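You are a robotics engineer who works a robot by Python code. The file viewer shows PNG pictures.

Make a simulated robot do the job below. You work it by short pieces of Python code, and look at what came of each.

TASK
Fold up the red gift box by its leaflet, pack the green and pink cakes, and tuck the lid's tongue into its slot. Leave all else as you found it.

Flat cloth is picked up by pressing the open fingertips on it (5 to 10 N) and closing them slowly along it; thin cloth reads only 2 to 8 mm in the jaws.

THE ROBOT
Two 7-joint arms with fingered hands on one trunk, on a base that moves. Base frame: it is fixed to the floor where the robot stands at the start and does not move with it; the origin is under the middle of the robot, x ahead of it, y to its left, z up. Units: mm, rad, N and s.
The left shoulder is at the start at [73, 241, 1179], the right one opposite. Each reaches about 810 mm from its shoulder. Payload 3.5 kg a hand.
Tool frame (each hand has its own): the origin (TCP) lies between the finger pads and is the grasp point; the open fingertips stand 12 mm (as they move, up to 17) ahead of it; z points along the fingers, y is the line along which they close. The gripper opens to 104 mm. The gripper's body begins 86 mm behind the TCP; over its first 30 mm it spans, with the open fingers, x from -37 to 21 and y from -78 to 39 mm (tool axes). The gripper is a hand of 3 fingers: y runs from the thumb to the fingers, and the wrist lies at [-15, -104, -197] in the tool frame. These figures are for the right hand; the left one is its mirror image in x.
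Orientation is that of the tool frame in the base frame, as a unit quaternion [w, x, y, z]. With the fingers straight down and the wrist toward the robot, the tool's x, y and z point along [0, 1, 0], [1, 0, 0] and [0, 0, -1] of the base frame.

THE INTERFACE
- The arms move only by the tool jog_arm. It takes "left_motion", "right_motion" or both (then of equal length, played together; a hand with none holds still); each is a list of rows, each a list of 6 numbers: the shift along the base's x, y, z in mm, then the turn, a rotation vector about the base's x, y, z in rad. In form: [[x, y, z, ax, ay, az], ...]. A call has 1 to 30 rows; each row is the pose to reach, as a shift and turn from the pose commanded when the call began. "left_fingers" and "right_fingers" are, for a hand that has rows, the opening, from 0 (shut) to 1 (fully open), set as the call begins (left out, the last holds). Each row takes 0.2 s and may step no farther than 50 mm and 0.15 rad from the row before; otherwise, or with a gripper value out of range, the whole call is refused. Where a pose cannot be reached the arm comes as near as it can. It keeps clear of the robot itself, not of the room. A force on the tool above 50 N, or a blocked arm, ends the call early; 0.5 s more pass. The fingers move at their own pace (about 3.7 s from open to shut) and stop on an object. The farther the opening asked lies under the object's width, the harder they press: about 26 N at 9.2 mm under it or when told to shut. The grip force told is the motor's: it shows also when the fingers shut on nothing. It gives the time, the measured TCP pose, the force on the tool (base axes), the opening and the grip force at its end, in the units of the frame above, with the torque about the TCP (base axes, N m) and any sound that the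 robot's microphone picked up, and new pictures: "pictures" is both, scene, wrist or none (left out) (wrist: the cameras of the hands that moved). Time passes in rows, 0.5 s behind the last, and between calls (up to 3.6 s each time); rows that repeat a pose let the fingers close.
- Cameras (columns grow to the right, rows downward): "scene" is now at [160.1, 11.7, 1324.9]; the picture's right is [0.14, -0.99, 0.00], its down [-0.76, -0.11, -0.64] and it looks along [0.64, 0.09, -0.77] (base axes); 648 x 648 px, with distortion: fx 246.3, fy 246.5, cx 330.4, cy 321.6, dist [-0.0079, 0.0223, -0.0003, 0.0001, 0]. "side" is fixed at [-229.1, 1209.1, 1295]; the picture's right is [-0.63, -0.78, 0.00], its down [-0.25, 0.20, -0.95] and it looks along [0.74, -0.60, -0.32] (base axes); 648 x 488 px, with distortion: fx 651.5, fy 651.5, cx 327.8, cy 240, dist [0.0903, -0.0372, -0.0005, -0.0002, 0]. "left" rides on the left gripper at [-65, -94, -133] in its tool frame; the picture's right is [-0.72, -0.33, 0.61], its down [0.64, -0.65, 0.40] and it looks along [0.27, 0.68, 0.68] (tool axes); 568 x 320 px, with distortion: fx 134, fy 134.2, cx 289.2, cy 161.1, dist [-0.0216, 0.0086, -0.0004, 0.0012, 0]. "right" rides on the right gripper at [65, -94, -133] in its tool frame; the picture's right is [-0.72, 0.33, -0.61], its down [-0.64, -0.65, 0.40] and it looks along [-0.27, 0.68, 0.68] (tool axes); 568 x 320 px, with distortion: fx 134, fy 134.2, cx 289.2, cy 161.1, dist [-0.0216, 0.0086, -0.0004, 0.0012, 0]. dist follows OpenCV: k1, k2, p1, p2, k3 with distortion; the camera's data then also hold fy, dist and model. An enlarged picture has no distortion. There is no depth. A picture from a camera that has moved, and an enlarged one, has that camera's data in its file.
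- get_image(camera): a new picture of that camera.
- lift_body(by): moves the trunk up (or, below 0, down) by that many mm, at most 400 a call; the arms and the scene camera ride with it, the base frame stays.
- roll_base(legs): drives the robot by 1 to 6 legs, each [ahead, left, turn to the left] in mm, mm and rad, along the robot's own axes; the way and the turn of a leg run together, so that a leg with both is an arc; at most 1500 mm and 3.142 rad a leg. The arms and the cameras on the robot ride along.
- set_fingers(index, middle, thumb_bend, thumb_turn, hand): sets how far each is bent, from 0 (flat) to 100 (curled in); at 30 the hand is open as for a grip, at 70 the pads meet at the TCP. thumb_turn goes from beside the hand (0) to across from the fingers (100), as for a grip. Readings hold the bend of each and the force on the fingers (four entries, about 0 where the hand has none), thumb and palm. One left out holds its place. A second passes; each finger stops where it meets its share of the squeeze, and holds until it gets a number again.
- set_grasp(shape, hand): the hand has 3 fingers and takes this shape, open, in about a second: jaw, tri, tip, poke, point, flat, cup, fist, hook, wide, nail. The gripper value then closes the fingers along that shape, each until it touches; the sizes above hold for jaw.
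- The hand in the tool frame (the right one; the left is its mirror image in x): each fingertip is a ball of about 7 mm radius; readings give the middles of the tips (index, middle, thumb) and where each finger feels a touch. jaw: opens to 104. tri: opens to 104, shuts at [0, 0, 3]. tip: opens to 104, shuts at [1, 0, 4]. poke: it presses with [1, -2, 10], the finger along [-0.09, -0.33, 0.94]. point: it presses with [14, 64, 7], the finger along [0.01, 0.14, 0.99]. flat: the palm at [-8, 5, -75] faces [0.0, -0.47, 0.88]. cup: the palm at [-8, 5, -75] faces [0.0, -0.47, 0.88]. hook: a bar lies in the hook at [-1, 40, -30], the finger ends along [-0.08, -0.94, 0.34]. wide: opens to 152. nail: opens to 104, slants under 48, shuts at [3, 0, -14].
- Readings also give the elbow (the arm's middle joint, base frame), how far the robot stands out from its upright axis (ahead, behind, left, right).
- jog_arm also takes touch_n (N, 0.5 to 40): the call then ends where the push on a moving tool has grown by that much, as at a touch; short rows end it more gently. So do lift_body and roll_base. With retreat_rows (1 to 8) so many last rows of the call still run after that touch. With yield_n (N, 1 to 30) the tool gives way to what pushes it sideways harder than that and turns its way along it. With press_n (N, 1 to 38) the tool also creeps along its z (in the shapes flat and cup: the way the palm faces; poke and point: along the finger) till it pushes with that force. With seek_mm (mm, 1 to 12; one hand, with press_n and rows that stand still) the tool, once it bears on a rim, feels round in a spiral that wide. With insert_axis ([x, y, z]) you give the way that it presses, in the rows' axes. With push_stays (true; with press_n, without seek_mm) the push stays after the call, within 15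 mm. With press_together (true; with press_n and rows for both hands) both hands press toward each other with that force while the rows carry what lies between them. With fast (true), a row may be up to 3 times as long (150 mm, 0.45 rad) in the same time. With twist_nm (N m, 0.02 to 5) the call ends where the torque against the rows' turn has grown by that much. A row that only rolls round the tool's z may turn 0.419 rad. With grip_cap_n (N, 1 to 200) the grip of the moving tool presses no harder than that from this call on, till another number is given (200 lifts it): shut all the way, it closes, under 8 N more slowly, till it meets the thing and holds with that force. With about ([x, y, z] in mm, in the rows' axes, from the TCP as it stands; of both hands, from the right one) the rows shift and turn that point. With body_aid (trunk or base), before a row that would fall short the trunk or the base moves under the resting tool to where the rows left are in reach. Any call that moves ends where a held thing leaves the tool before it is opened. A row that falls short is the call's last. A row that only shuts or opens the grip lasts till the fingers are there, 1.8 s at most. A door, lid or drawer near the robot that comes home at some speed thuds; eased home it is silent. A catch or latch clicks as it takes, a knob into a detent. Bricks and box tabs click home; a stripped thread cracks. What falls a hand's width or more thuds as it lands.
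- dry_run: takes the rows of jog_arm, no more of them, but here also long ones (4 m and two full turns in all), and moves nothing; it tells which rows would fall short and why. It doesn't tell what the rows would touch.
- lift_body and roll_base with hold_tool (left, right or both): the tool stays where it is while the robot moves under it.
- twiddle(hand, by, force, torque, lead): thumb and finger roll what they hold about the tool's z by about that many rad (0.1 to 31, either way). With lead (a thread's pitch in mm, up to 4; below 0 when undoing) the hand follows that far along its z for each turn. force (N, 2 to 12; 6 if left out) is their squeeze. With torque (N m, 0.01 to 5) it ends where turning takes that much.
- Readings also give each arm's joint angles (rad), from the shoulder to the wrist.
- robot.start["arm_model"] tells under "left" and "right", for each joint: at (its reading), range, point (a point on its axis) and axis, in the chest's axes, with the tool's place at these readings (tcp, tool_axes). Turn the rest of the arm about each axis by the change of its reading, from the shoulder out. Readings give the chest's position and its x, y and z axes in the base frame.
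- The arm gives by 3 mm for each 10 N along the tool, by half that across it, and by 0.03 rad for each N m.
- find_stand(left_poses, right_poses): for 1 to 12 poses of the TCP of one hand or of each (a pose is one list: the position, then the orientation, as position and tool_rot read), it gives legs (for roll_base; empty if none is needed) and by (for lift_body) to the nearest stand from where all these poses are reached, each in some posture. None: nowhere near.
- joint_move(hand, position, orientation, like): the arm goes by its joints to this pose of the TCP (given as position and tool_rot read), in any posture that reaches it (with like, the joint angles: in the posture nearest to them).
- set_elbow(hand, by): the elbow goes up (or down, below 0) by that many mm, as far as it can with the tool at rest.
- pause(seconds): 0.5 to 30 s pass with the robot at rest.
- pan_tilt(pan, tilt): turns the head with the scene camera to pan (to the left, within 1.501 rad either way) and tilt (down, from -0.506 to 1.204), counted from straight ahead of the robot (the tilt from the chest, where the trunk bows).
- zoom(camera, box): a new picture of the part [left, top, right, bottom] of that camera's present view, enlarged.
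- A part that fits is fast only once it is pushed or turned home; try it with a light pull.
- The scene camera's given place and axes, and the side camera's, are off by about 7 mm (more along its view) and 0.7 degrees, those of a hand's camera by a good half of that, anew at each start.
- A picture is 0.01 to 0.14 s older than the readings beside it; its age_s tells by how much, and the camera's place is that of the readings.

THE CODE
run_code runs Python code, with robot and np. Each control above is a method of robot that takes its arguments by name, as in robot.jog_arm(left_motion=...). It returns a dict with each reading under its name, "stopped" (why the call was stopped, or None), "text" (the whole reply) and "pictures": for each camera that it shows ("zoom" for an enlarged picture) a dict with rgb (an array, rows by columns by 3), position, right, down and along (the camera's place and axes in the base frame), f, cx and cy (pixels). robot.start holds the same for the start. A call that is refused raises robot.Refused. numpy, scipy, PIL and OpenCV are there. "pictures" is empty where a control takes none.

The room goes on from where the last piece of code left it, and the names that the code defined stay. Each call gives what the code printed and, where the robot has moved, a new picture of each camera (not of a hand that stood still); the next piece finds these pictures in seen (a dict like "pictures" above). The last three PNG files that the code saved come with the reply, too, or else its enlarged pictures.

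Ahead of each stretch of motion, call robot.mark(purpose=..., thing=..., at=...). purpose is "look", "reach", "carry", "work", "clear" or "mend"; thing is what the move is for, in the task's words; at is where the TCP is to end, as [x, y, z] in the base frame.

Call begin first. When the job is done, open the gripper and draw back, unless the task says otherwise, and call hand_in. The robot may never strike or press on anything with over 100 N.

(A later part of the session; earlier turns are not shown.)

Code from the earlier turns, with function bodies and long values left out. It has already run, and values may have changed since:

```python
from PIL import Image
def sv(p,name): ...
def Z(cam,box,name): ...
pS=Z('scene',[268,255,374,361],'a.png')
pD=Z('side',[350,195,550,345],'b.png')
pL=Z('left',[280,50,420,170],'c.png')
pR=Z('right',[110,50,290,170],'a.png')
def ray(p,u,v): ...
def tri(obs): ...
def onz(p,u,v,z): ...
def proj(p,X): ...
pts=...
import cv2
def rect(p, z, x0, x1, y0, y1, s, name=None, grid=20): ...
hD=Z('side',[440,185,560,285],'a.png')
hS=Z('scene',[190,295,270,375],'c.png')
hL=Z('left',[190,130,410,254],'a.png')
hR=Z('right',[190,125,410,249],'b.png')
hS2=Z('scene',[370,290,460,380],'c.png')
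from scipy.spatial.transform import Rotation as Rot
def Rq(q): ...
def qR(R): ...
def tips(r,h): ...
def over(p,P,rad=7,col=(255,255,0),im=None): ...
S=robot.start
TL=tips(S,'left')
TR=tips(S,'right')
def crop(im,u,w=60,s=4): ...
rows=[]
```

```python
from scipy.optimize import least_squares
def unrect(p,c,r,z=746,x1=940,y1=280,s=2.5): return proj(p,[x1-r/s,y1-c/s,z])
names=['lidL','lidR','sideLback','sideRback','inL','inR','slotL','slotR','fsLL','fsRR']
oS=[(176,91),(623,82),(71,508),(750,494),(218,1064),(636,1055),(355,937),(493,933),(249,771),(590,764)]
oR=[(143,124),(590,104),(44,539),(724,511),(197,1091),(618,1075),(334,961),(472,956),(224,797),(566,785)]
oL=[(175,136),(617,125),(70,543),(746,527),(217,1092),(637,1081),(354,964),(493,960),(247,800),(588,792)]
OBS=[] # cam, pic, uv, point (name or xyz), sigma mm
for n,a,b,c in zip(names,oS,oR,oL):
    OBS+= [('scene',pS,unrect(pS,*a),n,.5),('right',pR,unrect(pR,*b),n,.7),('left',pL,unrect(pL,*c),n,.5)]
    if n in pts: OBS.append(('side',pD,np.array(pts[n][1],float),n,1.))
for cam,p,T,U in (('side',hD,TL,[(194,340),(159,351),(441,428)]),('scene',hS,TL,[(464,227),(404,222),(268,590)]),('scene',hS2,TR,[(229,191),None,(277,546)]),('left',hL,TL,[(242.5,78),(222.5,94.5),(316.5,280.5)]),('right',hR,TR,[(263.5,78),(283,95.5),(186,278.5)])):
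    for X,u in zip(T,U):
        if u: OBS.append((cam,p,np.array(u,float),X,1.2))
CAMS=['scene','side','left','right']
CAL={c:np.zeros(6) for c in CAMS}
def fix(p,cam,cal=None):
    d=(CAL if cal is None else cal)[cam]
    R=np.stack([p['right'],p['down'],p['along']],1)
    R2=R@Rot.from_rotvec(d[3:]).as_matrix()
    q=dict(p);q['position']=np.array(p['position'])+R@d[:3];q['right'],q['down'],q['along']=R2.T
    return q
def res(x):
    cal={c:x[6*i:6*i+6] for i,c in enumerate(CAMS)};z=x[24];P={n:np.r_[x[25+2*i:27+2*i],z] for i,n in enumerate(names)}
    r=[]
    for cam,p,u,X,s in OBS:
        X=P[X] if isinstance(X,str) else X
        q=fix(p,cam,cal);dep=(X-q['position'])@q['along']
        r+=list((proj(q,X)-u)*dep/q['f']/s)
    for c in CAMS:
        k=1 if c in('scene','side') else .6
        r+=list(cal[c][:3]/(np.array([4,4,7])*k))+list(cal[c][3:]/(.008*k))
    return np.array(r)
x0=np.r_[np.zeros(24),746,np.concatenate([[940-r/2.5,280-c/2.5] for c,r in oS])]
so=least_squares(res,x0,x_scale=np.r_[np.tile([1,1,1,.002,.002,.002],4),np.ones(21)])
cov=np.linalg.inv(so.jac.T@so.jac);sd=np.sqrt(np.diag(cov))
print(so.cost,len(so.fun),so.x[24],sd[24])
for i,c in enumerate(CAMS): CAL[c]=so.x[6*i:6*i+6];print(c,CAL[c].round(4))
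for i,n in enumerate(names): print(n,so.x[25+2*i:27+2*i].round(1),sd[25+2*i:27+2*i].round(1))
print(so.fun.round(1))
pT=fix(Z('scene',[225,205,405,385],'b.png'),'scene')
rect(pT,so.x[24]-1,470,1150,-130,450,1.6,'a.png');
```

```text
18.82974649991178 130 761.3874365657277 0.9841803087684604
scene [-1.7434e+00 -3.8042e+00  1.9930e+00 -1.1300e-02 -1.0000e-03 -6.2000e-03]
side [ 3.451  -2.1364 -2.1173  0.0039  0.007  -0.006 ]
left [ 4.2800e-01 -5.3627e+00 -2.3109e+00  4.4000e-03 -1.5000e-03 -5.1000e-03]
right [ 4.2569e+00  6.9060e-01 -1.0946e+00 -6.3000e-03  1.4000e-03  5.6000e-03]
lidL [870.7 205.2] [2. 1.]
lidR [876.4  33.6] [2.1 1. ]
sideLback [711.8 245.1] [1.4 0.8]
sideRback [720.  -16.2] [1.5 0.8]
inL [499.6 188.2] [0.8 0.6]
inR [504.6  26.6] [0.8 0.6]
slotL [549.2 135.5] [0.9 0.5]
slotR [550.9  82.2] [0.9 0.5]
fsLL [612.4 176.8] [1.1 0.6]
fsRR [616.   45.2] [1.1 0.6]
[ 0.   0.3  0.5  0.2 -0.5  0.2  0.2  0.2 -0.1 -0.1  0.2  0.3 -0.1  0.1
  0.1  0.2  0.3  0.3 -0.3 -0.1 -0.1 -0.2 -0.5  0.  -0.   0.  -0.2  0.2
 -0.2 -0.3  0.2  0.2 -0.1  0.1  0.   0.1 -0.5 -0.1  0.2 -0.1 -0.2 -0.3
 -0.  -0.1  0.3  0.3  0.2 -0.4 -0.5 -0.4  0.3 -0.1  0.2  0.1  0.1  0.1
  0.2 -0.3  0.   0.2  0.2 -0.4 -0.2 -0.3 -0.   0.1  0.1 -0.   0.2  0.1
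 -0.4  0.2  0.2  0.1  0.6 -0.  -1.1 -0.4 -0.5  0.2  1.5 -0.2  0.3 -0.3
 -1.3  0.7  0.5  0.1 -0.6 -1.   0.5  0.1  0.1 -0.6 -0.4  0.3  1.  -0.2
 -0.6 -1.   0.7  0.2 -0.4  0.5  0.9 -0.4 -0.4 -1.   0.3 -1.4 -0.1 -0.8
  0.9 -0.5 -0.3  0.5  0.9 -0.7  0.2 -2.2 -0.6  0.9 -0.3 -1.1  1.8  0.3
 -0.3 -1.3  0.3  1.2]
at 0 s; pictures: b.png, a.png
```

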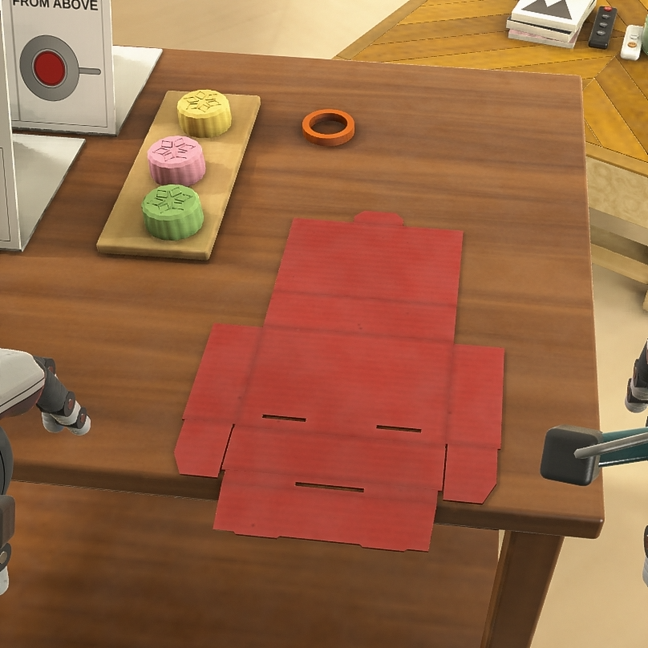

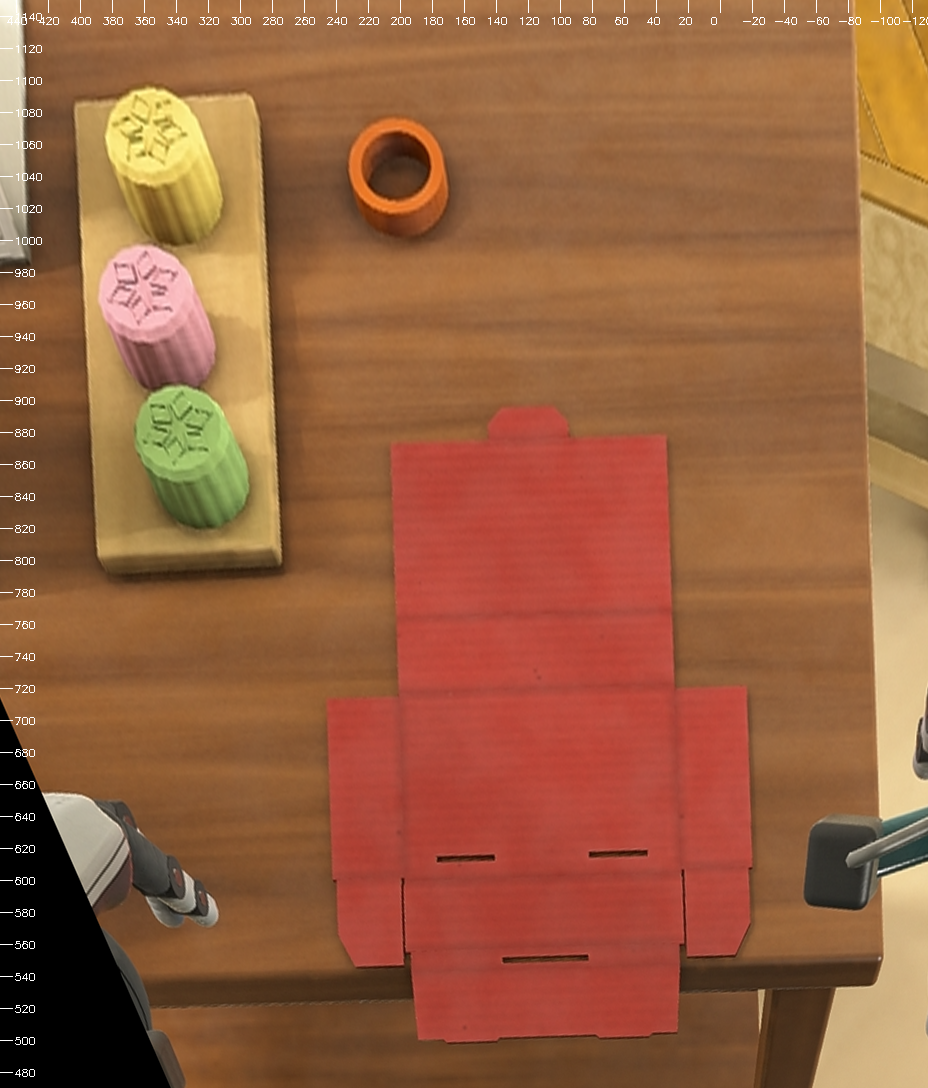

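```python
fD,fS,fL=fix(hD,'side'),fix(hS,'scene'),fix(hL,'left')
RL=Rq(S['left_tool_rot']);PL=np.array(S['left_position'])
def onplane(p,u,v,P,n):
    o,d=ray(p,u,v);return o+d*((np.array(P)-o)@n)/(d@n)
for n,uv,xo in (('midPIP',(147,241),27),('midDIP',(137,311),22),('idxPIP',(218,254),-1),('idxDIP',(194,308),0),('midMCP',(228,163),25),('thIP',(417,372),9),('thMP',(420,277),0),('thbase',(410,175),0)):
    X=onplane(fD,*uv,PL+RL[:,0]*xo,RL[:,0]);print(n,(RL.T@(X-PL)).round(0))
for n,o in (('idxPIPin',[(fS,441,180),(fL,214,55)]),('idxDIPin',[(fS,469,210),(fL,237,65)]),('thIPin',[(fS,290,526),(fL,300,244)])):
    X,e=tri(o);print(n,(RL.T@(X-PL)).round(0),e)
cS=fix(Z('scene',[248,222,306,280],'a.png'),'scene');cD=fix(Z('side',[262,215,370,296],'b.png'),'side')
R0=np.array([[0,1,0],[1,0,0],[0,0,-1.]]).T
def rx(a): return Rot.from_euler('x',a,degrees=True).as_matrix()
def ry(a): return Rot.from_euler('y',a,degrees=True).as_matrix()
def rz(a): return Rot.from_euler('z',a,degrees=True).as_matrix()
def pose(p,R): return [float(x) for x in p]+qR(R)
Lp=[pose([480,240,750],rx(-50)@R0),pose([520,170,790],rx(-45)@R0),pose([625,110,772],rz(-80)@R0)]
Rp=[pose([660,120,772],rx(30)@R0),pose([480,-20,750],rx(50)@R0),pose([540,110,790],R0),pose([520,110,790],ry(-45)@R0),pose([740,40,780],rx(50)@R0)]
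print(robot.find_stand(left_poses=Lp,right_poses=Rp)['text'])
print(robot.find_stand(left_poses=Lp+[pose([930,345,790],R0)],right_poses=Rp)['text'])
print(robot.find_stand(left_poses=[pose([930,345,790],R0),pose([660,110,790],R0)])['text'])
```

```text
midPIP [ 27.  58. -44.]
midDIP [ 22.  64. -13.]
idxPIP [ -1.  46. -36.]
idxDIP [  0.  54. -12.]
midMCP [ 25.  25. -82.]
thIP [  9. -52. -19.]
thMP [  0. -43. -51.]
thbase [  0. -35. -87.]
idxPIPin [-13.  49. -31.] [0.7, 0.7]
idxDIPin [-12.  57.  -8.] [0.3, 0.3]
thIPin [-10. -52. -17.] [0.3, 0.3]
legs: [[75.0, 0.0, 0.0]]
by: -100.0
legs: [[225.0, 225.0, 0.0], [0.0, 0.0, -0.262]]
by: 0.0
legs: [[225.0, 75.0, 0.0]]
by: -200.0
at 0 s; pictures: scene, side, a.png, b.png
```

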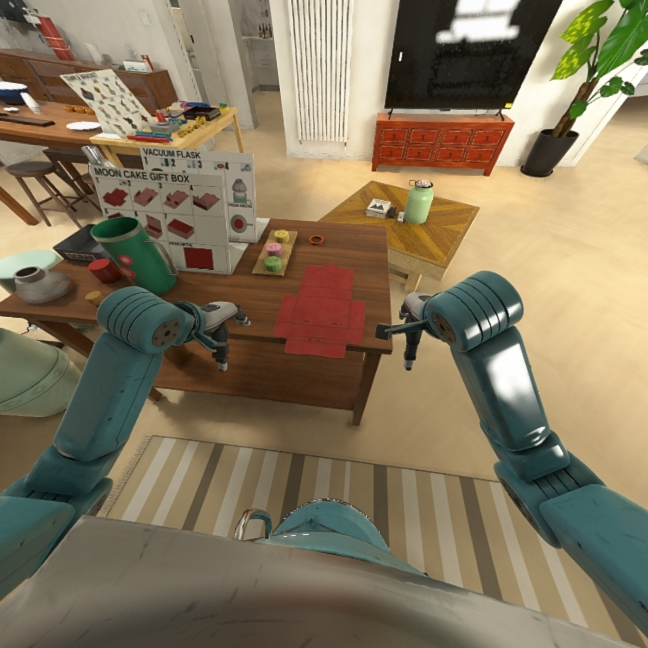

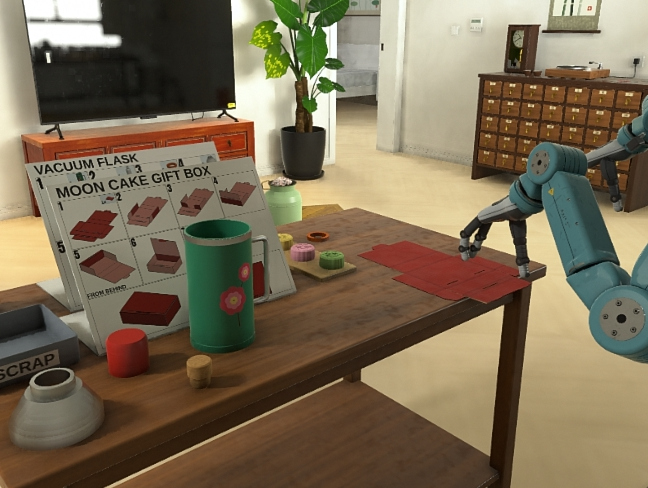

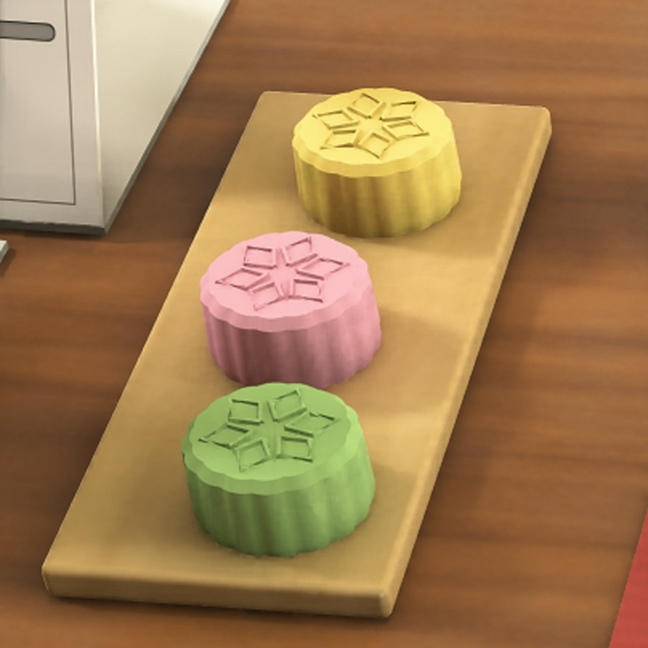

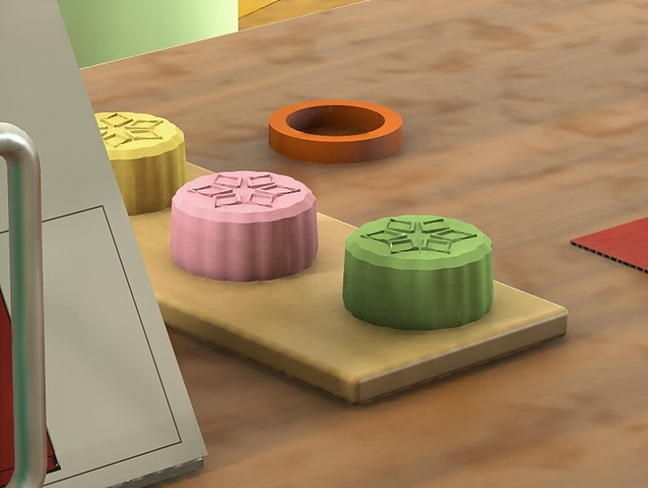

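```python
GREEN,e1=tri([(cS,271,431),(cD,418,236)]);PINK,e2=tri([(cS,286,274),(cD,244,190)])
print(GREEN,e1,PINK,e2,'dia',151/cD['f']*((GREEN-cD['position'])@cD['along']))
print('board top',tri([(cS,44,567),(cD,356,381)]),tri([(cS,391,590),(cD,567,312)]),'bottom',tri([(cS,49,598),(cD,356,403)]))
AM=S['arm_model']
def fk(h,q):
    m=AM[h];R=np.eye(3);t=np.zeros(3);P=[]
    for a,pt,ax,qq in zip(m['at'],m['point'],m['axis'],q):
        pt=np.array(pt);P.append(R@pt+t)
        Ri=Rot.from_rotvec(np.array(ax)/np.linalg.norm(ax)*(qq-a)).as_matrix()
        t=R@(pt-Ri@pt)+t;R=R@Ri
    return R@np.array(m['tcp'])+t,R@np.array(m['tool_axes']).T,np.array(P)
def ik(h,p,R,cp,cR,q0):
    pc=cR.T@(np.array(p)-cp);Rc=cR.T@R;rg=np.array(AM[h]['range']);q0=np.clip(q0,rg[:,0]+.03,rg[:,1]-.03)
    def f(q):
        a,b,_=fk(h,q)
        mg=np.minimum(q-rg[:,0],rg[:,1]-q)
        return np.r_[a-pc,300*Rot.from_matrix(b@Rc.T).as_rotvec(),.7*(q-q0),5*np.maximum(0,.3-mg)]
    s=least_squares(f,q0,bounds=(rg[:,0]+.02,rg[:,1]-.02),max_nfev=60)
    q=s.x;P=fk(h,q)[2]@cR.T+cp
    return q,float(np.linalg.norm(s.fun[:6])),float(np.minimum(q-rg[:,0],rg[:,1]-q).min()),P
cR=np.array(S['chest axes']).T
for dx,dy,dz in((60,110,-80),(120,110,-40),(120,110,-100),(170,110,0)):
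    cp=np.array(S['chest position'])+[dx,dy,dz];print(dx,dy,dz)
    for h,PP in(('left',Lp),('right',Rp)):
        for pp in PP:
            q,e,m,P=ik(h,pp[:3],Rq(pp[3:]),cp,cR,np.array(S[h+'_joint angles']))
            print('  ',h,pp[:3],q.round(2),round(e,1),round(m,2),P[3].round(0))
```

```text
[834.1 316.  798.2] [0.4, 0.4] [916.2 335.9 798.3] [0.5, 0.5] dia 56.97523514490891
board top (array([791.1, 381.1, 770. ]), [0.6, 0.6]) (array([798.6, 272.1, 768.6]), [0.4, 0.4]) bottom (array([789.4, 381.4, 760.8]), [0.8, 0.8])
60 110 -80
   left [480.0, 240.0, 750.0] [-0.04  0.09  0.12  2.09  0.89 -1.2   0.24] 0.0 0.42 [104. 382. 798.]
   left [520.0, 170.0, 790.0] [ 0.17  0.04 -0.13  2.11  0.55 -1.28  0.5 ] 0.0 0.4 [166. 358. 798.]
   left [625.0, 110.0, 772.0] [ 0.99 -0.01 -0.52  1.11  0.89 -1.44 -0.87] 0.0 0.39 [373. 333. 916.]
   right [660.0, 120.0, 772.0] [ 0.7  -0.05 -0.42  1.44  0.29 -1.16  0.63] 0.0 0.35 [ 312. -105.  856.]
   right [480.0, -20.0, 750.0] [-0.03  0.03  0.16  2.09  0.86 -1.25  0.2 ] 0.0 0.42 [ 107. -145.  797.]
   right [540.0, 110.0, 790.0] [ 0.58 -0.11 -0.72  1.85 -0.22 -1.76  0.66] 0.0 0.25 [277. -81. 837.]
   right [520.0, 110.0, 790.0] [ 0.54  0.25 -1.34  1.94 -0.96 -1.45  1.34] 0.0 0.56 [ 252. -178.  824.]
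   right [740.0, 40.0, 780.0] [ 0.88 -0.02 -0.01  0.94  0.8  -0.98  0.11] 0.0 0.38 [ 356. -125.  894.]
120 110 -40
   left [480.0, 240.0, 750.0] [-0.27  0.08  0.13  2.12  0.96 -1.08  0.08] 0.0 0.39 [ 97. 377. 852.]
   left [520.0, 170.0, 790.0] [-0.08  0.08 -0.16  2.2   0.56 -1.13  0.45] 0.0 0.31 [152. 368. 839.]
   left [625.0, 110.0, 772.0] [ 0.78  0.08 -0.58  1.4   0.86 -1.42 -0.77] 0.0 0.48 [389. 358. 908.]
   right [660.0, 120.0, 772.0] [ 0.49  0.01 -0.48  1.63  0.23 -1.13  0.69] 0.0 0.41 [ 318. -121.  863.]
   right [480.0, -20.0, 750.0] [-0.27  0.13  0.1   2.13  0.97 -1.03  0.12] 0.0 0.39 [  96. -172.  854.]
   right [540.0, 110.0, 790.0] [ 0.4  -0.03 -0.84  1.99 -0.31 -1.73  0.74] 0.0 0.27 [ 286. -100.  852.]
   right [520.0, 110.0, 790.0] [ 0.45  0.27 -1.49  1.92 -1.1  -1.54  1.46] 0.0 0.47 [ 284. -184.  855.]
   right [740.0, 40.0, 780.0] [ 0.63 -0.   -0.03  1.24  0.79 -1.    0.16] 0.0 0.4 [ 356. -129.  884.]
120 110 -100
   left [480.0, 240.0, 750.0] [-0.23  0.1   0.15  2.32  0.91 -1.22  0.27] 0.0 0.2 [107. 384. 790.]
   left [520.0, 170.0, 790.0] [ 0.01  0.07 -0.15  2.35  0.52 -1.34  0.58] 0.0 0.16 [179. 365. 776.]
   left [625.0, 110.0, 772.0] [ 0.81  0.02 -0.48  1.5   0.81 -1.61 -0.71] 0.0 0.4 [399. 342. 857.]
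   right [660.0, 120.0, 772.0] [ 0.56 -0.02 -0.45  1.76  0.23 -1.32  0.71] 0.0 0.39 [ 336. -114.  812.]
   right [480.0, -20.0, 750.0] [-0.22 -0.01  0.2   2.32  0.88 -1.3   0.2 ] 0.0 0.2 [ 111. -135.  787.]
   right [540.0, 110.0, 790.0] [ 0.42 -0.18 -0.75  2.08 -0.4  -1.89  0.55] 0.0 0.12 [292. -58. 802.]
   right [520.0, 110.0, 790.0] [ 0.5   0.25 -1.46  2.11 -1.05 -1.62  1.27] 0.0 0.39 [ 298. -179.  799.]
   right [740.0, 40.0, 780.0] [ 0.66  0.   -0.04  1.41  0.73 -1.14  0.32] 0.0 0.41 [ 364. -131.  829.]
170 110 0
   left [480.0, 240.0, 750.0] [-0.44  0.18  0.06  2.08  1.09 -0.84 -0.05] 0.0 0.44 [101. 406. 917.]
   left [520.0, 170.0, 790.0] [-0.28  0.12 -0.18  2.21  0.58 -0.94  0.36] 0.0 0.31 [143. 380. 894.]
   left [625.0, 110.0, 772.0] [ 0.57  0.08 -0.56  1.56  0.76 -1.41 -0.78] 0.0 0.48 [388. 359. 913.]
   right [660.0, 120.0, 772.0] [ 0.33  0.06 -0.54  1.73  0.17 -1.04  0.74] 0.0 0.47 [ 321. -136.  886.]
   right [480.0, -20.0, 750.0] [-0.43  0.02  0.16  2.08  1.06 -1.   -0.15] 0.0 0.42 [ 102. -141.  910.]
   right [540.0, 110.0, 790.0] [ 0.36  0.1  -1.03  2.04 -0.32 -1.71  0.95] 0.0 0.3 [ 319. -138.  886.]
   right [520.0, 110.0, 790.0] [ 0.35  0.27 -1.58  1.83 -1.23 -1.57  1.58] 0.0 0.43 [ 302. -183.  886.]
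   right [740.0, 40.0, 780.0] [ 0.44  0.01 -0.05  1.37  0.82 -0.96  0.12] 0.0 0.41 [ 356. -133.  898.]
at 0 s; pictures: none, as the robot has not moved
```

```python
ST=S;CMD={}
def sync(h,r=None):
    r=r or ST;CMD[h]=(np.array(r[h+'_position'],float),Rq(r[h+'_tool_rot']))
def show(r,hs=('left','right')):
    global ST;ST=r
    print('t',r['t'],'stopped:',r['stopped'],*[f'{k}={r[k]}' for k in r if k not in S and k!='pictures' and 'touch' not in k])
    for h in hs:
        print(' ',h[0].upper(),np.array(r[h+'_position']),'F',r[h+'_force'],'w',r[h+'_grip_width'],'ff',r[h+'_finger forces'],'tips',tips(r,h).round(1).tolist(),*[r[k] for k in r if k.startswith(h) and 'touch' in k])
    return r
robot.mark(purpose='reach',thing='red gift box',at=[592,16,933])
r=show(robot.roll_base(legs=[[130,110,0]]));print(r['text'])
```

```text
t 1.7 stopped: None
  L [561.7 373.1 885.4] F [0.8, 0.4, -0.6] w 103.6 ff [0.1, 0.0, 0.0, 0.1, 0.1, 0.0] tips [[619.9, 367.4, 881.8], [620.7, 383.6, 881.2], [502.8, 373.2, 883.3]]
  R [593.3  17.5 932.7] F [-0.2, 0.2, 0.2] w 103.6 ff [0.0, 0.1, 0.0, 0.1, 0.0, 0.1] tips [[652.6, 23.8, 929.5], [652.5, 6.8, 928.1], [534.5, 16.5, 931.3]]
t: 1.7
left_position: [561.7, 373.1, 885.4]
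left_tool_rot: [0.0, 0.707, 0.707, 0.0]
left_force: [0.8, 0.4, -0.6]
left_wrist_torque: [-0.01, 0.05, 0.0]
left_grip_width: 103.6
left_grasp_force: 0.1
left_shape: jaw
left_bend: [30.0, 30.0, 30.0, 97.0]
left_finger forces: [0.1, 0.0, 0.0, 0.1, 0.1, 0.0]
left_fingertips: [[-5.7, 58.2, 3.6], [10.5, 59.0, 4.2], [0.1, -58.9, 2.1]]
left_joint angles: [0.244, 0.469, -0.086, 2.358, 0.351, -1.721, 0.389]
left_elbow: [257.4, 485.0, 912.2]
right_position: [593.3, 17.5, 932.7]
right_tool_rot: [0.0, 0.706, 0.708, 0.0]
right_force: [-0.2, 0.2, 0.2]
right_wrist_torque: [-0.02, 0.01, -0.03]
right_grip_width: 103.6
right_grasp_force: 0.0
right_shape: jaw
right_bend: [30.0, 30.0, 30.0, 97.0]
right_finger forces: [0.0, 0.1, 0.0, 0.1, 0.0, 0.1]
right_fingertips: [[6.1, 59.3, 3.2], [-10.9, 59.2, 4.6], [-0.8, -58.8, 1.4]]
right_joint angles: [0.672, 0.143, -0.613, 2.185, 0.052, -2.004, 0.648]
right_elbow: [374.1, -159.3, 929.0]
trunk travel left (down, up): [-276.0, 479.0]
robot x, y, heading: [125.7, 110.6, 0.003]
stands out: [539.0, 240.0, 443.0, 337.0]
chest position: [182.8, 110.1, 1181.7]
chest axes: [[0.989, 0.0019, -0.1482], [-0.002, 1.0, -0.0003], [0.1482, 0.0006, 0.989]]
head pan, tilt: [0.141, 0.873]
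at 2 s; pictures: scene, right, left, side
```

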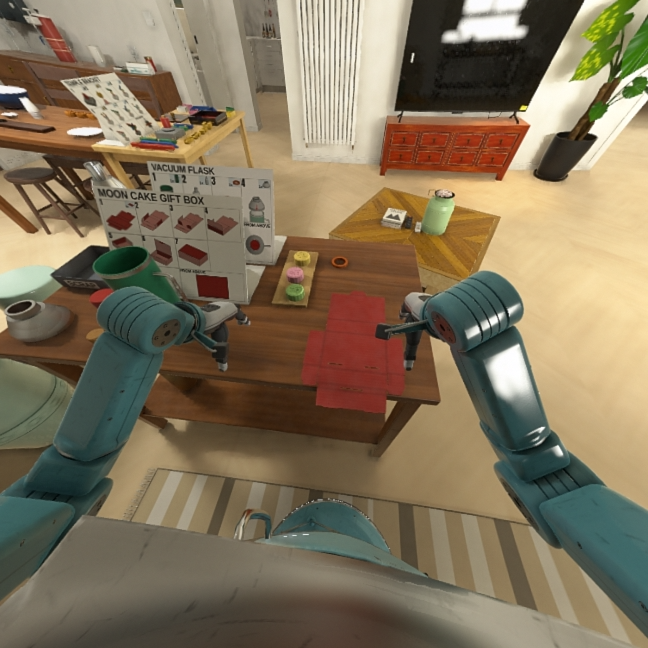

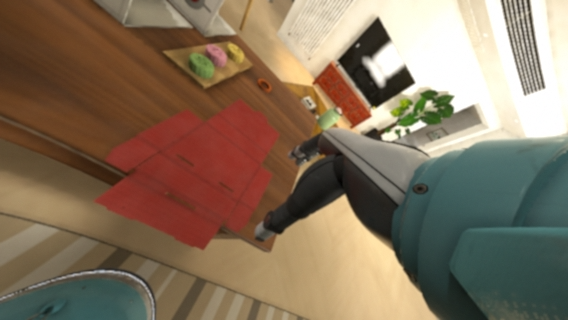

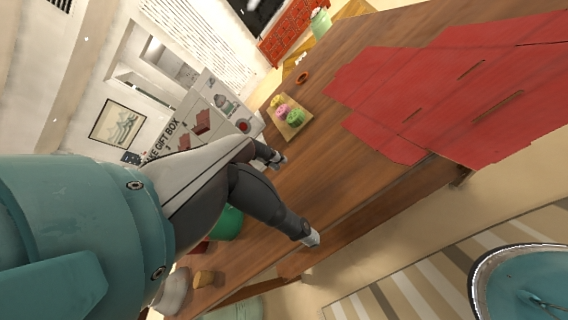

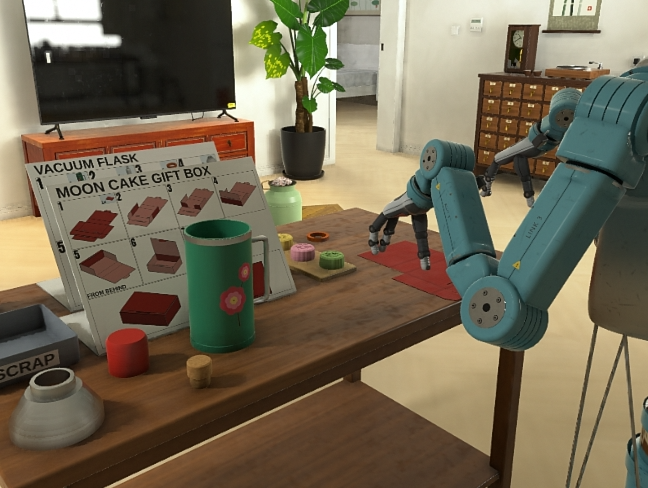

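```python
ZT=760.;TH=1.6
D=dict(W=86.5,L=116.,H=45.,HF=44.,SW=13.3,HI=42.8,E=55.,HB=46.,LL=110.5,TG=20.)
BOX=dict(x=602.,y=110.6,z=761.4,yaw=1.7,pitch=0,roll=0,sL=0,sR=0,eL=0,eR=0,f1=0,f2=0,f3=0,b1=0,b2=0,b3=0)
def T4(R=np.eye(3),t=(0,0,0)):
    M=np.eye(4);M[:3,:3]=R;M[:3,3]=t;return M
def frames(B):
    F={};F['floor']=M=T4(rz(B['yaw'])@ry(B['pitch'])@rx(B['roll']),(B['x'],B['y'],B['z']))
    for s,n in((1,'L'),(-1,'R')):
        F['s'+n]=M@T4(rx(s*B['s'+n]),(0,s*D['W'],0));F['e'+n]=F['s'+n]@T4(ry(B['e'+n]),(0.5,0,0))
    F['f1']=M@T4(ry(B['f1']));F['f2']=F['f1']@T4(ry(B['f2']),(-D['HF'],0,0));F['f3']=F['f2']@T4(ry(B['f3']),(-D['SW'],0,0))
    F['b1']=M@T4(ry(-B['b1']),(D['L'],0,0));F['b2']=F['b1']@T4(ry(-B['b2']),(D['HB'],0,0));F['b3']=F['b2']@T4(ry(-B['b3']),(D['LL'],0,0))
    return F
def polys():
    W,L,H,E,HI=D['W'],D['L'],D['H'],D['E'],D['HI']
    def rc(a,b,c,d): return [(a,c),(b,c),(b,d),(a,d)]
    P=[('floor',rc(0,L,-W,W)),('floor',rc(10.3,14.3,29.5,66)),('floor',rc(10.3,14.3,-66,-29.5))]
    for s,n in((1,'L'),(-1,'R')):
        P+=[('s'+n,rc(.5,L-2,0,s*H)),('e'+n,[(0,s*1),(-E,s*1),(-E,s*30),(-E+20,s*41.5),(0,s*41.5)])]
    P+=[('f1',rc(0,-D['HF'],-W,W)),('f2',rc(0,-D['SW'],-84,84)),('f2',rc(-4.8,-8.8,-26.7,26.7)),
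        ('f3',[(0,84),(-HI,81),(-HI,65),(-HI-2,63),(-HI-2,32.5),(-HI,30.5),(-HI,-30.5),(-HI-2,-32.5),(-HI-2,-63),(-HI,-65),(-HI,-81),(0,-84)]),
        ('b1',rc(0,D['HB'],-W,W)),('b2',rc(0,D['LL'],-W,W)),('b3',[(0,25),(10,25),(20,17),(20,-17),(10,-25),(0,-25)])]
    return P
def bp(n,p,B=None):
    return (frames(B or BOX)[n]@np.r_[p,1])[:3]
def drawbox(p,B=None,im=None,col=(0,255,255)):
    F=frames(B or BOX);im=p['rgb'].copy() if im is None else im
    for n,pl in polys():
        U=np.array([proj(p,(F[n]@[a,b,0,1])[:3]) for a,b in pl])
        cv2.polylines(im,[(U*16).round().astype('i4')],True,col,1,cv2.LINE_AA,4)
    return im
def look(cam,c,rad,name=None):
    f=robot.get_image(camera=cam)['pictures'][cam];g=fix(f,cam);Hh,Ww=f['rgb'].shape[:2]
    u=proj(g,c);d=np.array(c)-g['position'];z=d@g['along'];h=rad*g['f']/z*np.linalg.norm(d)/z;h=min(h,Hh/2);w=h*Ww/Hh
    u=np.clip(u,[w,h],[Ww-w,Hh-h])
    p=fix(robot.zoom(camera=cam,box=[int(u[0]-w),int(u[1]-h),int(u[0]+w),int(u[1]+h)])['pictures']['zoom'],cam)
    if name: sv(p,name)
    return p
def save(im,name): Image.fromarray(im).save(name)
for cam,n in(('scene','a'),('left','b'),('right','c')):
    p=look(cam,[660,110,761],170 if cam=='scene' else 130);save(drawbox(p),n+'.png')
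```

```text
at 2 s; pictures: a.png, b.png, c.png
```

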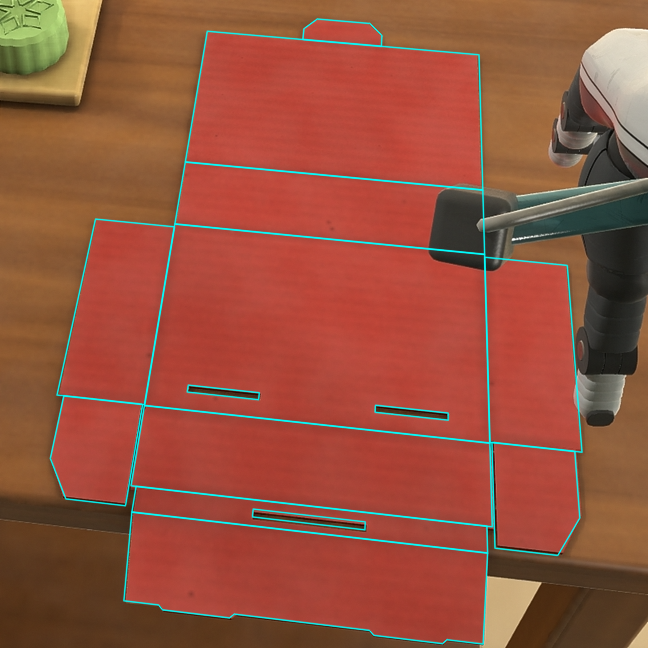

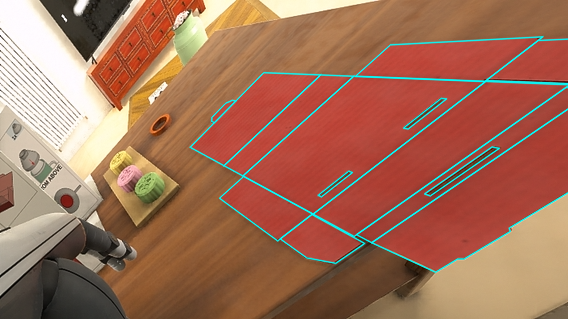

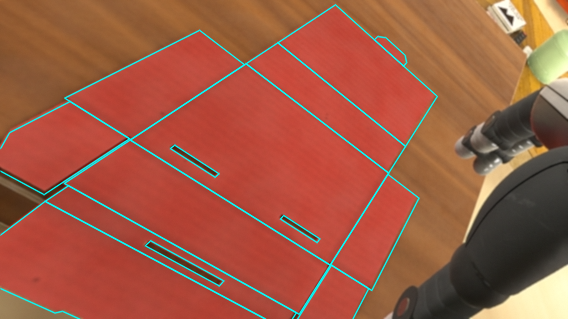

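```python
from scipy.spatial.transform import Slerp
from scipy.interpolate import PchipInterpolator
def plen(h,W,step,astep):
    W=[CMD[h]]+list(W)
    return np.r_[0,np.cumsum([max(np.linalg.norm(np.array(b[0])-a[0])/step,Rot.from_matrix(b[1]@a[1].T).magnitude()/astep,1e-3) for a,b in zip(W[:-1],W[1:])])]
def path(h,W,step=35,astep=.11,n=None):
    s=plen(h,W,step,astep);W=[CMD[h]]+list(W);n=n or max(1,int(np.ceil(s[-1])))
    t=np.linspace(0,s[-1],n+1)[1:];t[-1]=s[-1]
    P=PchipInterpolator(s,np.array([w[0] for w in W],float))(t);RR=Slerp(s,Rot.from_matrix([w[1] for w in W]))(t).as_matrix()
    return list(zip(P,RR))
def torows(h,PP):
    p0,R0_=CMD[h];return [[float(x) for x in np.r_[np.array(p)-p0,Rot.from_matrix(R@R0_.T).as_rotvec()]] for p,R in PP]
def play(left=None,right=None,dry=False,**kw):
    a={}
    for h,PP in(('left',left),('right',right)):
        if PP: a[h+'_motion']=torows(h,PP)
    if dry: print(robot.dry_run(**a)['text']);return
    r=robot.jog_arm(**a,**kw)
    for h,PP in(('left',left),('right',right)):
        if PP:
            if r['stopped'] or 'press_n' in kw or 'yield_n' in kw: sync(h,r)
            else:
                CMD[h]=(np.array(PP[-1][0],float),PP[-1][1])
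                print('  err',h,(np.array(r[h+'_position'])-CMD[h][0]).round(1),np.degrees(Rot.from_matrix(Rq(r[h+'_tool_rot'])@CMD[h][1].T).as_rotvec()).round(1))
    return show(r)
def go(left=None,right=None,step=35,astep=.11,n=None,**kw):
    n=n or max(int(np.ceil(plen(h,W,step,astep)[-1])) for h,W in(('left',left),('right',right)) if W)
    return play(left and path('left',left,step,astep,n),right and path('right',right,step,astep,n),**kw)
def mark(p,t,at): robot.mark(purpose=p,thing=t,at=[round(float(x),1) for x in at])
sync('left');sync('right')
RH=rz(1.7)@ry(-4)@rx(25)@R0
pH=bp('floor',[62,3,30])
mark('reach','red gift box',pH-[0,0,14])
go(right=[(pH+[-5,-12,35],RH),(pH,RH)],step=30,right_fingers=.65);print(ST['right_fingertips'],ST['right_bend'],ST['chest position'])
```

```text
err right [ 0.2 -0.4  0.2] [-0.1 -0.1  0.2]
t 3.6 stopped: None right joints allow a turn about the tool's z of=[1.222, -0.698]
  L [561.7 373.1 885.8] F [-0.5, 0.1, 0.3] w 103.6 ff [0.0, 0.0, 0.0, 0.0, 0.0, 0.0] tips [[619.9, 367.4, 882.2], [620.7, 383.6, 881.6], [502.8, 373.2, 883.7]]
  R [664.1 115.  791.6] F [0.6, 0.6, 0.3] w 66.7 ff [0.1, 0.0, 0.0, 0.0, 0.0, 0.0] tips [[704.3, 124.0, 793.2], [705.7, 108.6, 785.7], [622.0, 115.1, 785.8]]
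[[6.4, 40.5, 4.4], [-10.8, 40.8, 4.7], [0.2, -42.4, 3.2]] [44.0, 44.0, 44.0, 99.0] [182.8, 110.0, 1181.6]
at 4 s; pictures: scene, right, side
```

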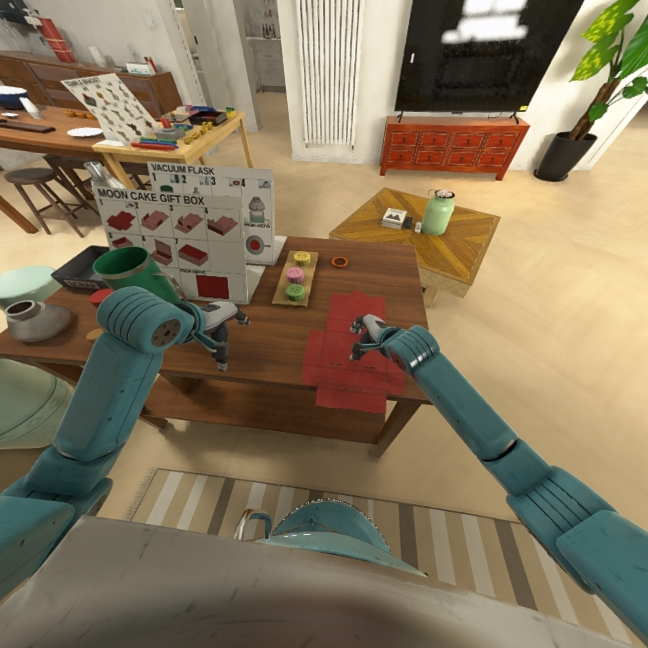

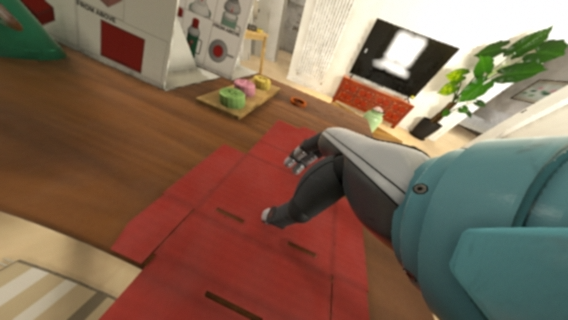

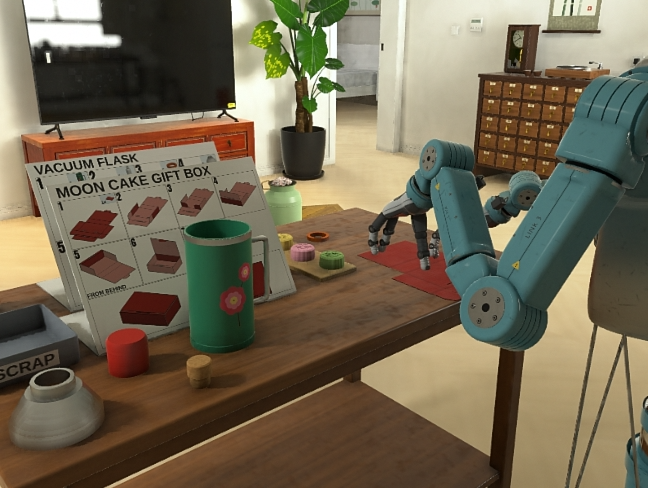

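```python
p=CMD['right'][0]
mark('reach','red gift box',p+[9,0,-18])
play(right=[(p+[4,0,-4],RH),(p+[8,0,-8],RH),(p+[9,0,-12],RH)]+[(p+[9,0,-z],RH) for z in np.arange(14,34,1.5)],touch_n=3);print(ST['text'])
```

```text
t 5.6 stopped: stopped in row 7 (right hand): the force on the tool changed by as much as was asked; the commanded pose now lies on the row's line, as far along as the tool got right joints allow a turn about the tool's z of=[1.222, -0.698] stopped in row 7 (right hand)=the force on the tool changed by as much as was asked; the commanded pose now lies on the row's line, as far along as the tool got
  L [561.6 373.2 885.7] F [-0.1, -0.5, 0.0] w 103.6 ff [0.0, 0.1, 0.0, 0.0, 0.0, 0.1] tips [[619.8, 367.5, 882.1], [620.6, 383.7, 881.5], [502.7, 373.3, 883.6]]
  R [671.7 113.4 777.4] F [0.2, -0.7, 0.9] w 66.4 ff [0.0, 0.0, 0.0, 0.0, 0.5, 0.0] tips [[711.9, 122.3, 778.9], [713.2, 106.9, 771.4], [629.6, 113.6, 771.7]] [None, None, [-4.8, -44.5, 10.9]]
t: 5.6
left_position: [561.6, 373.2, 885.7]
left_tool_rot: [0.0, 0.707, 0.707, 0.0]
left_force: [-0.1, -0.5, 0.0]
left_wrist_torque: [0.03, -0.01, 0.02]
left_grip_width: 103.6
left_grasp_force: 0.0
left_shape: jaw
left_bend: [30.0, 30.0, 30.0, 97.0]
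left_finger forces: [0.0, 0.1, 0.0, 0.0, 0.0, 0.1]
left_fingertips: [[-5.7, 58.2, 3.6], [10.5, 59.0, 4.2], [0.1, -58.9, 2.1]]
left_joint angles: [0.246, 0.469, -0.086, 2.36, 0.351, -1.721, 0.389]
left_elbow: [257.3, 485.3, 912.5]
right_position: [671.7, 113.4, 777.4]
right_tool_rot: [-0.131, 0.674, 0.706, 0.174]
right_force: [0.2, -0.7, 0.9]
right_wrist_torque: [0.02, 0.05, -0.01]
right_grip_width: 66.4
right_grasp_force: 0.1
right_shape: jaw
right_bend: [44.0, 44.0, 44.0, 99.0]
right_finger forces: [0.0, 0.0, 0.0, 0.0, 0.5, 0.0]
right_fingertips: [[6.4, 40.5, 4.4], [-10.8, 40.8, 4.7], [0.2, -42.4, 3.2]]
right_touch: [-, -, [-4.8, -44.5, 10.9]]
right_joint angles: [0.586, 0.194, -0.759, 1.569, 0.218, -0.962, 0.909]
right_elbow: [347.8, -171.4, 916.0]
right joints allow a turn about the tool's z of: [1.222, -0.698]
trunk travel left (down, up): [-275.0, 479.0]
robot x, y, heading: [126.2, 111.0, 0.003]
stands out: [612.0, 240.0, 443.0, 350.0]
chest position: [182.8, 110.1, 1181.6]
chest axes: [[0.989, 0.0019, -0.1478], [-0.002, 1.0, 0.0], [0.1478, 0.0002, 0.989]]
head pan, tilt: [0.141, 0.873]
stopped in row 7 (right hand): the force on the tool changed by as much as was asked; the commanded pose now lies on the row's line, as far along as the tool got
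at 6 s; pictures: scene, right, side
```

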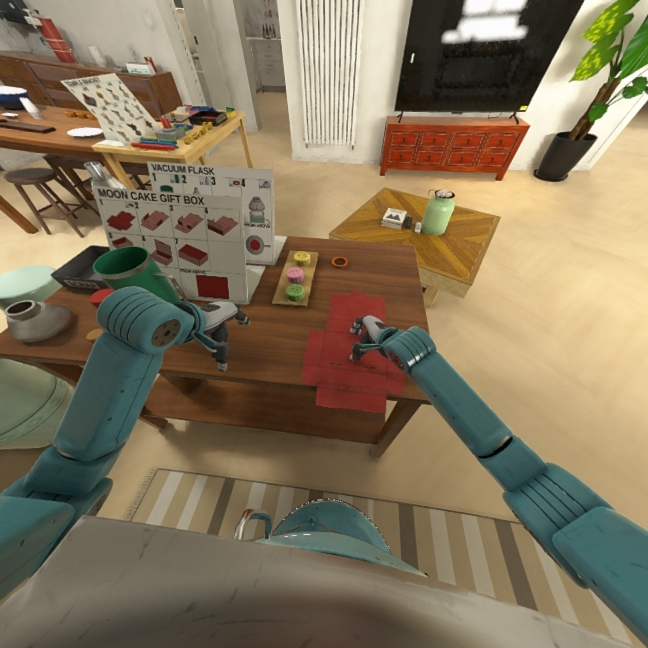

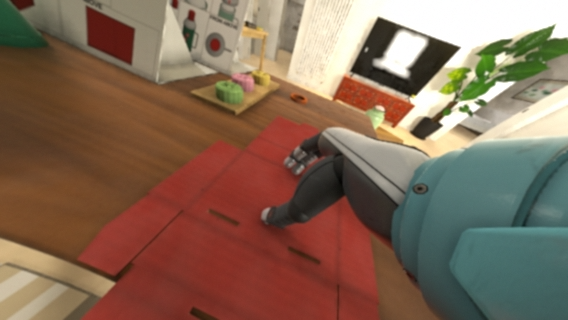

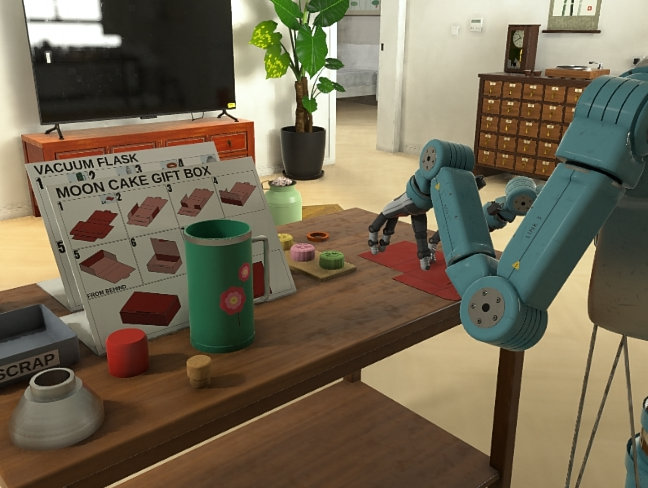

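```python
def show(r,hs=('left','right')):
    global ST;ST=r
    print('t',r['t'],'stopped:',r['stopped'],*[f'{k}={r[k]}' for k in r if k not in S and k!='pictures' and 'touch' not in k and 'joints allow' not in k and 'stopped' not in k])
    for l in r['text'].split('\n'):
        if ':' not in l or any(w in l for w in('sound','heard','short','click','thud')): print('  !!',l)
    for h in hs:
        R=Rq(r[h+'_tool_rot']);P=np.array(r[h+'_position'])
        tc=[None if t is None else (P+R@t).round(1).tolist() for t in r.get(h+'_touch',[])]
        print(' ',h[0].upper(),P,'F',r[h+'_force'],'w',r[h+'_grip_width'],'ff',r[h+'_finger forces'],'tips',tips(r,h).round(1).tolist(),'touch',tc)
    return r
BOX['z']=762.
p=CMD['right'][0];CMD['right']=(p,RH)
d=rz(1.7)@[-76,0,0]
mark('work','red gift box',p+d+[0,0,-2.5])
play(right=[(p+[0,0,-1.5],RH),(p+[0,0,-2.5],RH)]+[(p+[0,0,-2.5]+d*(1-np.cos(t))/2,RH) for t in np.linspace(0,np.pi,11)[1:]])
B=dict(BOX,x=BOX['x']+d[0],y=BOX['y']+d[1])
q=look('scene',[570,110,761],180);save(drawbox(q,B),'a.png')
```

```text
err right [1.1 0.9 2.7] [0.1 0.1 0.2]
t 8.4 stopped: None
  L [561.7 373.3 885.7] F [-0.5, 0.3, 0.2] w 103.6 ff [0.0, 0.0, 0.0, 0.0, 0.0, 0.1] tips [[619.9, 367.6, 882.1], [620.7, 383.8, 881.5], [502.8, 373.4, 883.6]] touch []
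  R [596.8 112.  777.6] F [3.0, 0.8, 5.2] w 65.3 ff [0.0, 0.1, 0.0, 0.0, 6.9, 0.0] tips [[637.0, 121.0, 779.1], [638.3, 105.6, 771.6], [556.3, 112.6, 772.3]] touch [None, None, [553.9, 111.2, 762.2]]
at 8 s; pictures: scene, right, side, a.png
```

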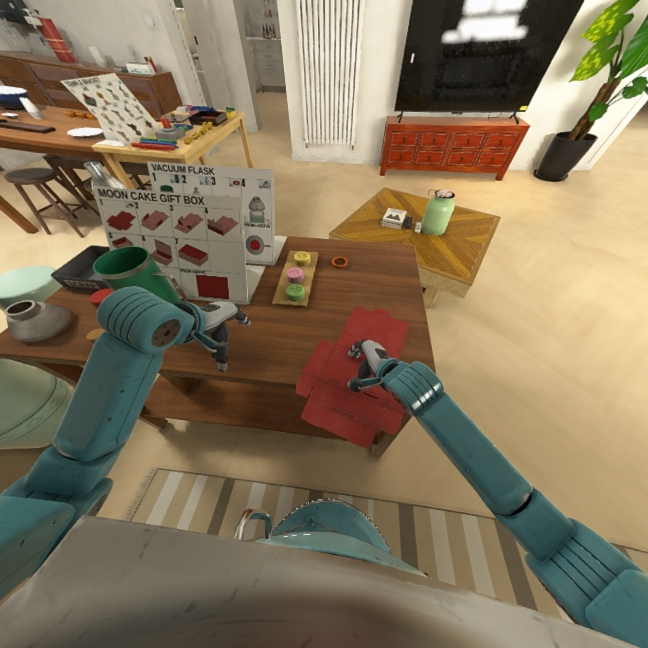

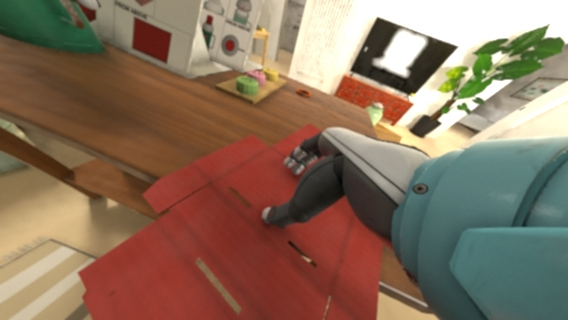

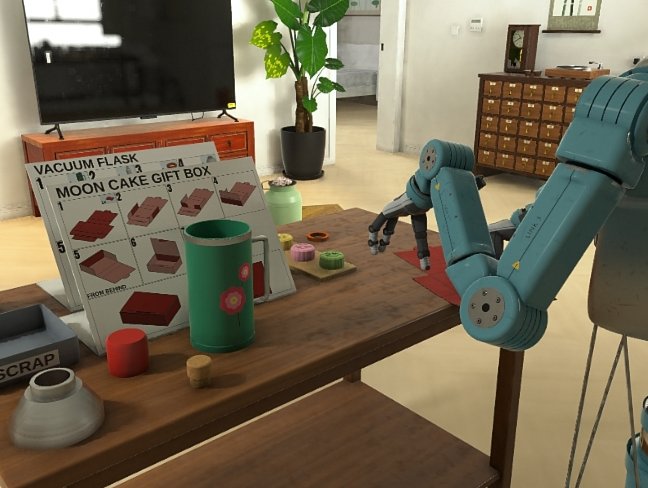

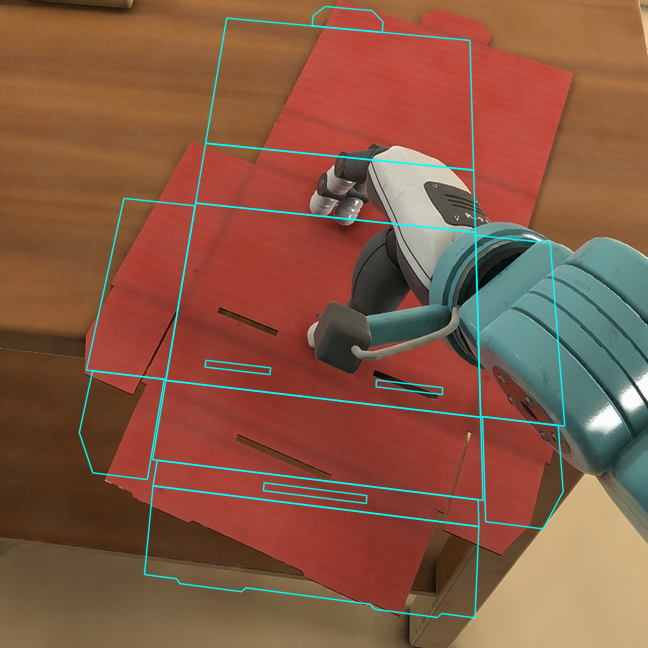

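```python
def fit(obs,free,B=None,prior=None):
    B=dict(B or BOX);x0=np.array([B[k] for k in free],float)
    def f(x):
        b=dict(B,**dict(zip(free,x)));F=frames(b);r=[]
        for p,n,pt,uv in obs:
            X=(F[n]@[pt[0],pt[1],pt[2] if len(pt)>2 else 0,1])[:3]
            r+=list((proj(p,X)-uv)*((X-p['position'])@p['along'])/p['f'])
        return np.r_[r,.01*(x-x0)]
    s=least_squares(f,x0);B.update(zip(free,[float(v) for v in s.x]))
    print({k:round(B[k],1) for k in free},'res',s.fun[:2*len(obs)].round(1));return B
W_,L_,H_=D['W'],D['L'],D['H']
BOX=fit([(q,'sL',(L_-2,H_),(193,143)),(q,'b2',(110.5,-W_),(573,74)),(q,'floor',(12.3,66),(218,310)),(q,'floor',(12.3,-66),(438,396)),(q,'sL',(.5,H_),(111,285)),(q,'f3',(-42.8,81),(104,479)),(q,'f2',(-6.8,26.7),(237,437))],['x','y','yaw','f1'])
save(drawbox(q),'a.png')
print(onz(q,0,324,760),onz(q,0,332,759),onz(q,80,338,759),onz(pT,604,518,759),onz(pT,20,466,759))
```

```text
{'x': 540.8, 'y': 111.6, 'yaw': -15.0, 'f1': 0.6} res [-1.7 -1.   1.5 -0.8  0.4 -0.1  0.1  1.2 -1.1  0.4  0.3  0.4  0.4 -0.9]
[542.86354103 295.74133847 760.        ] [538.5044763 294.6206981 759.       ] [541.81845254 248.29042077 759.        ] [ 554.16521531 -102.3898789   759.        ] [534.72276955 354.93427981 759.        ]
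at 8 s; pictures: a.png
```

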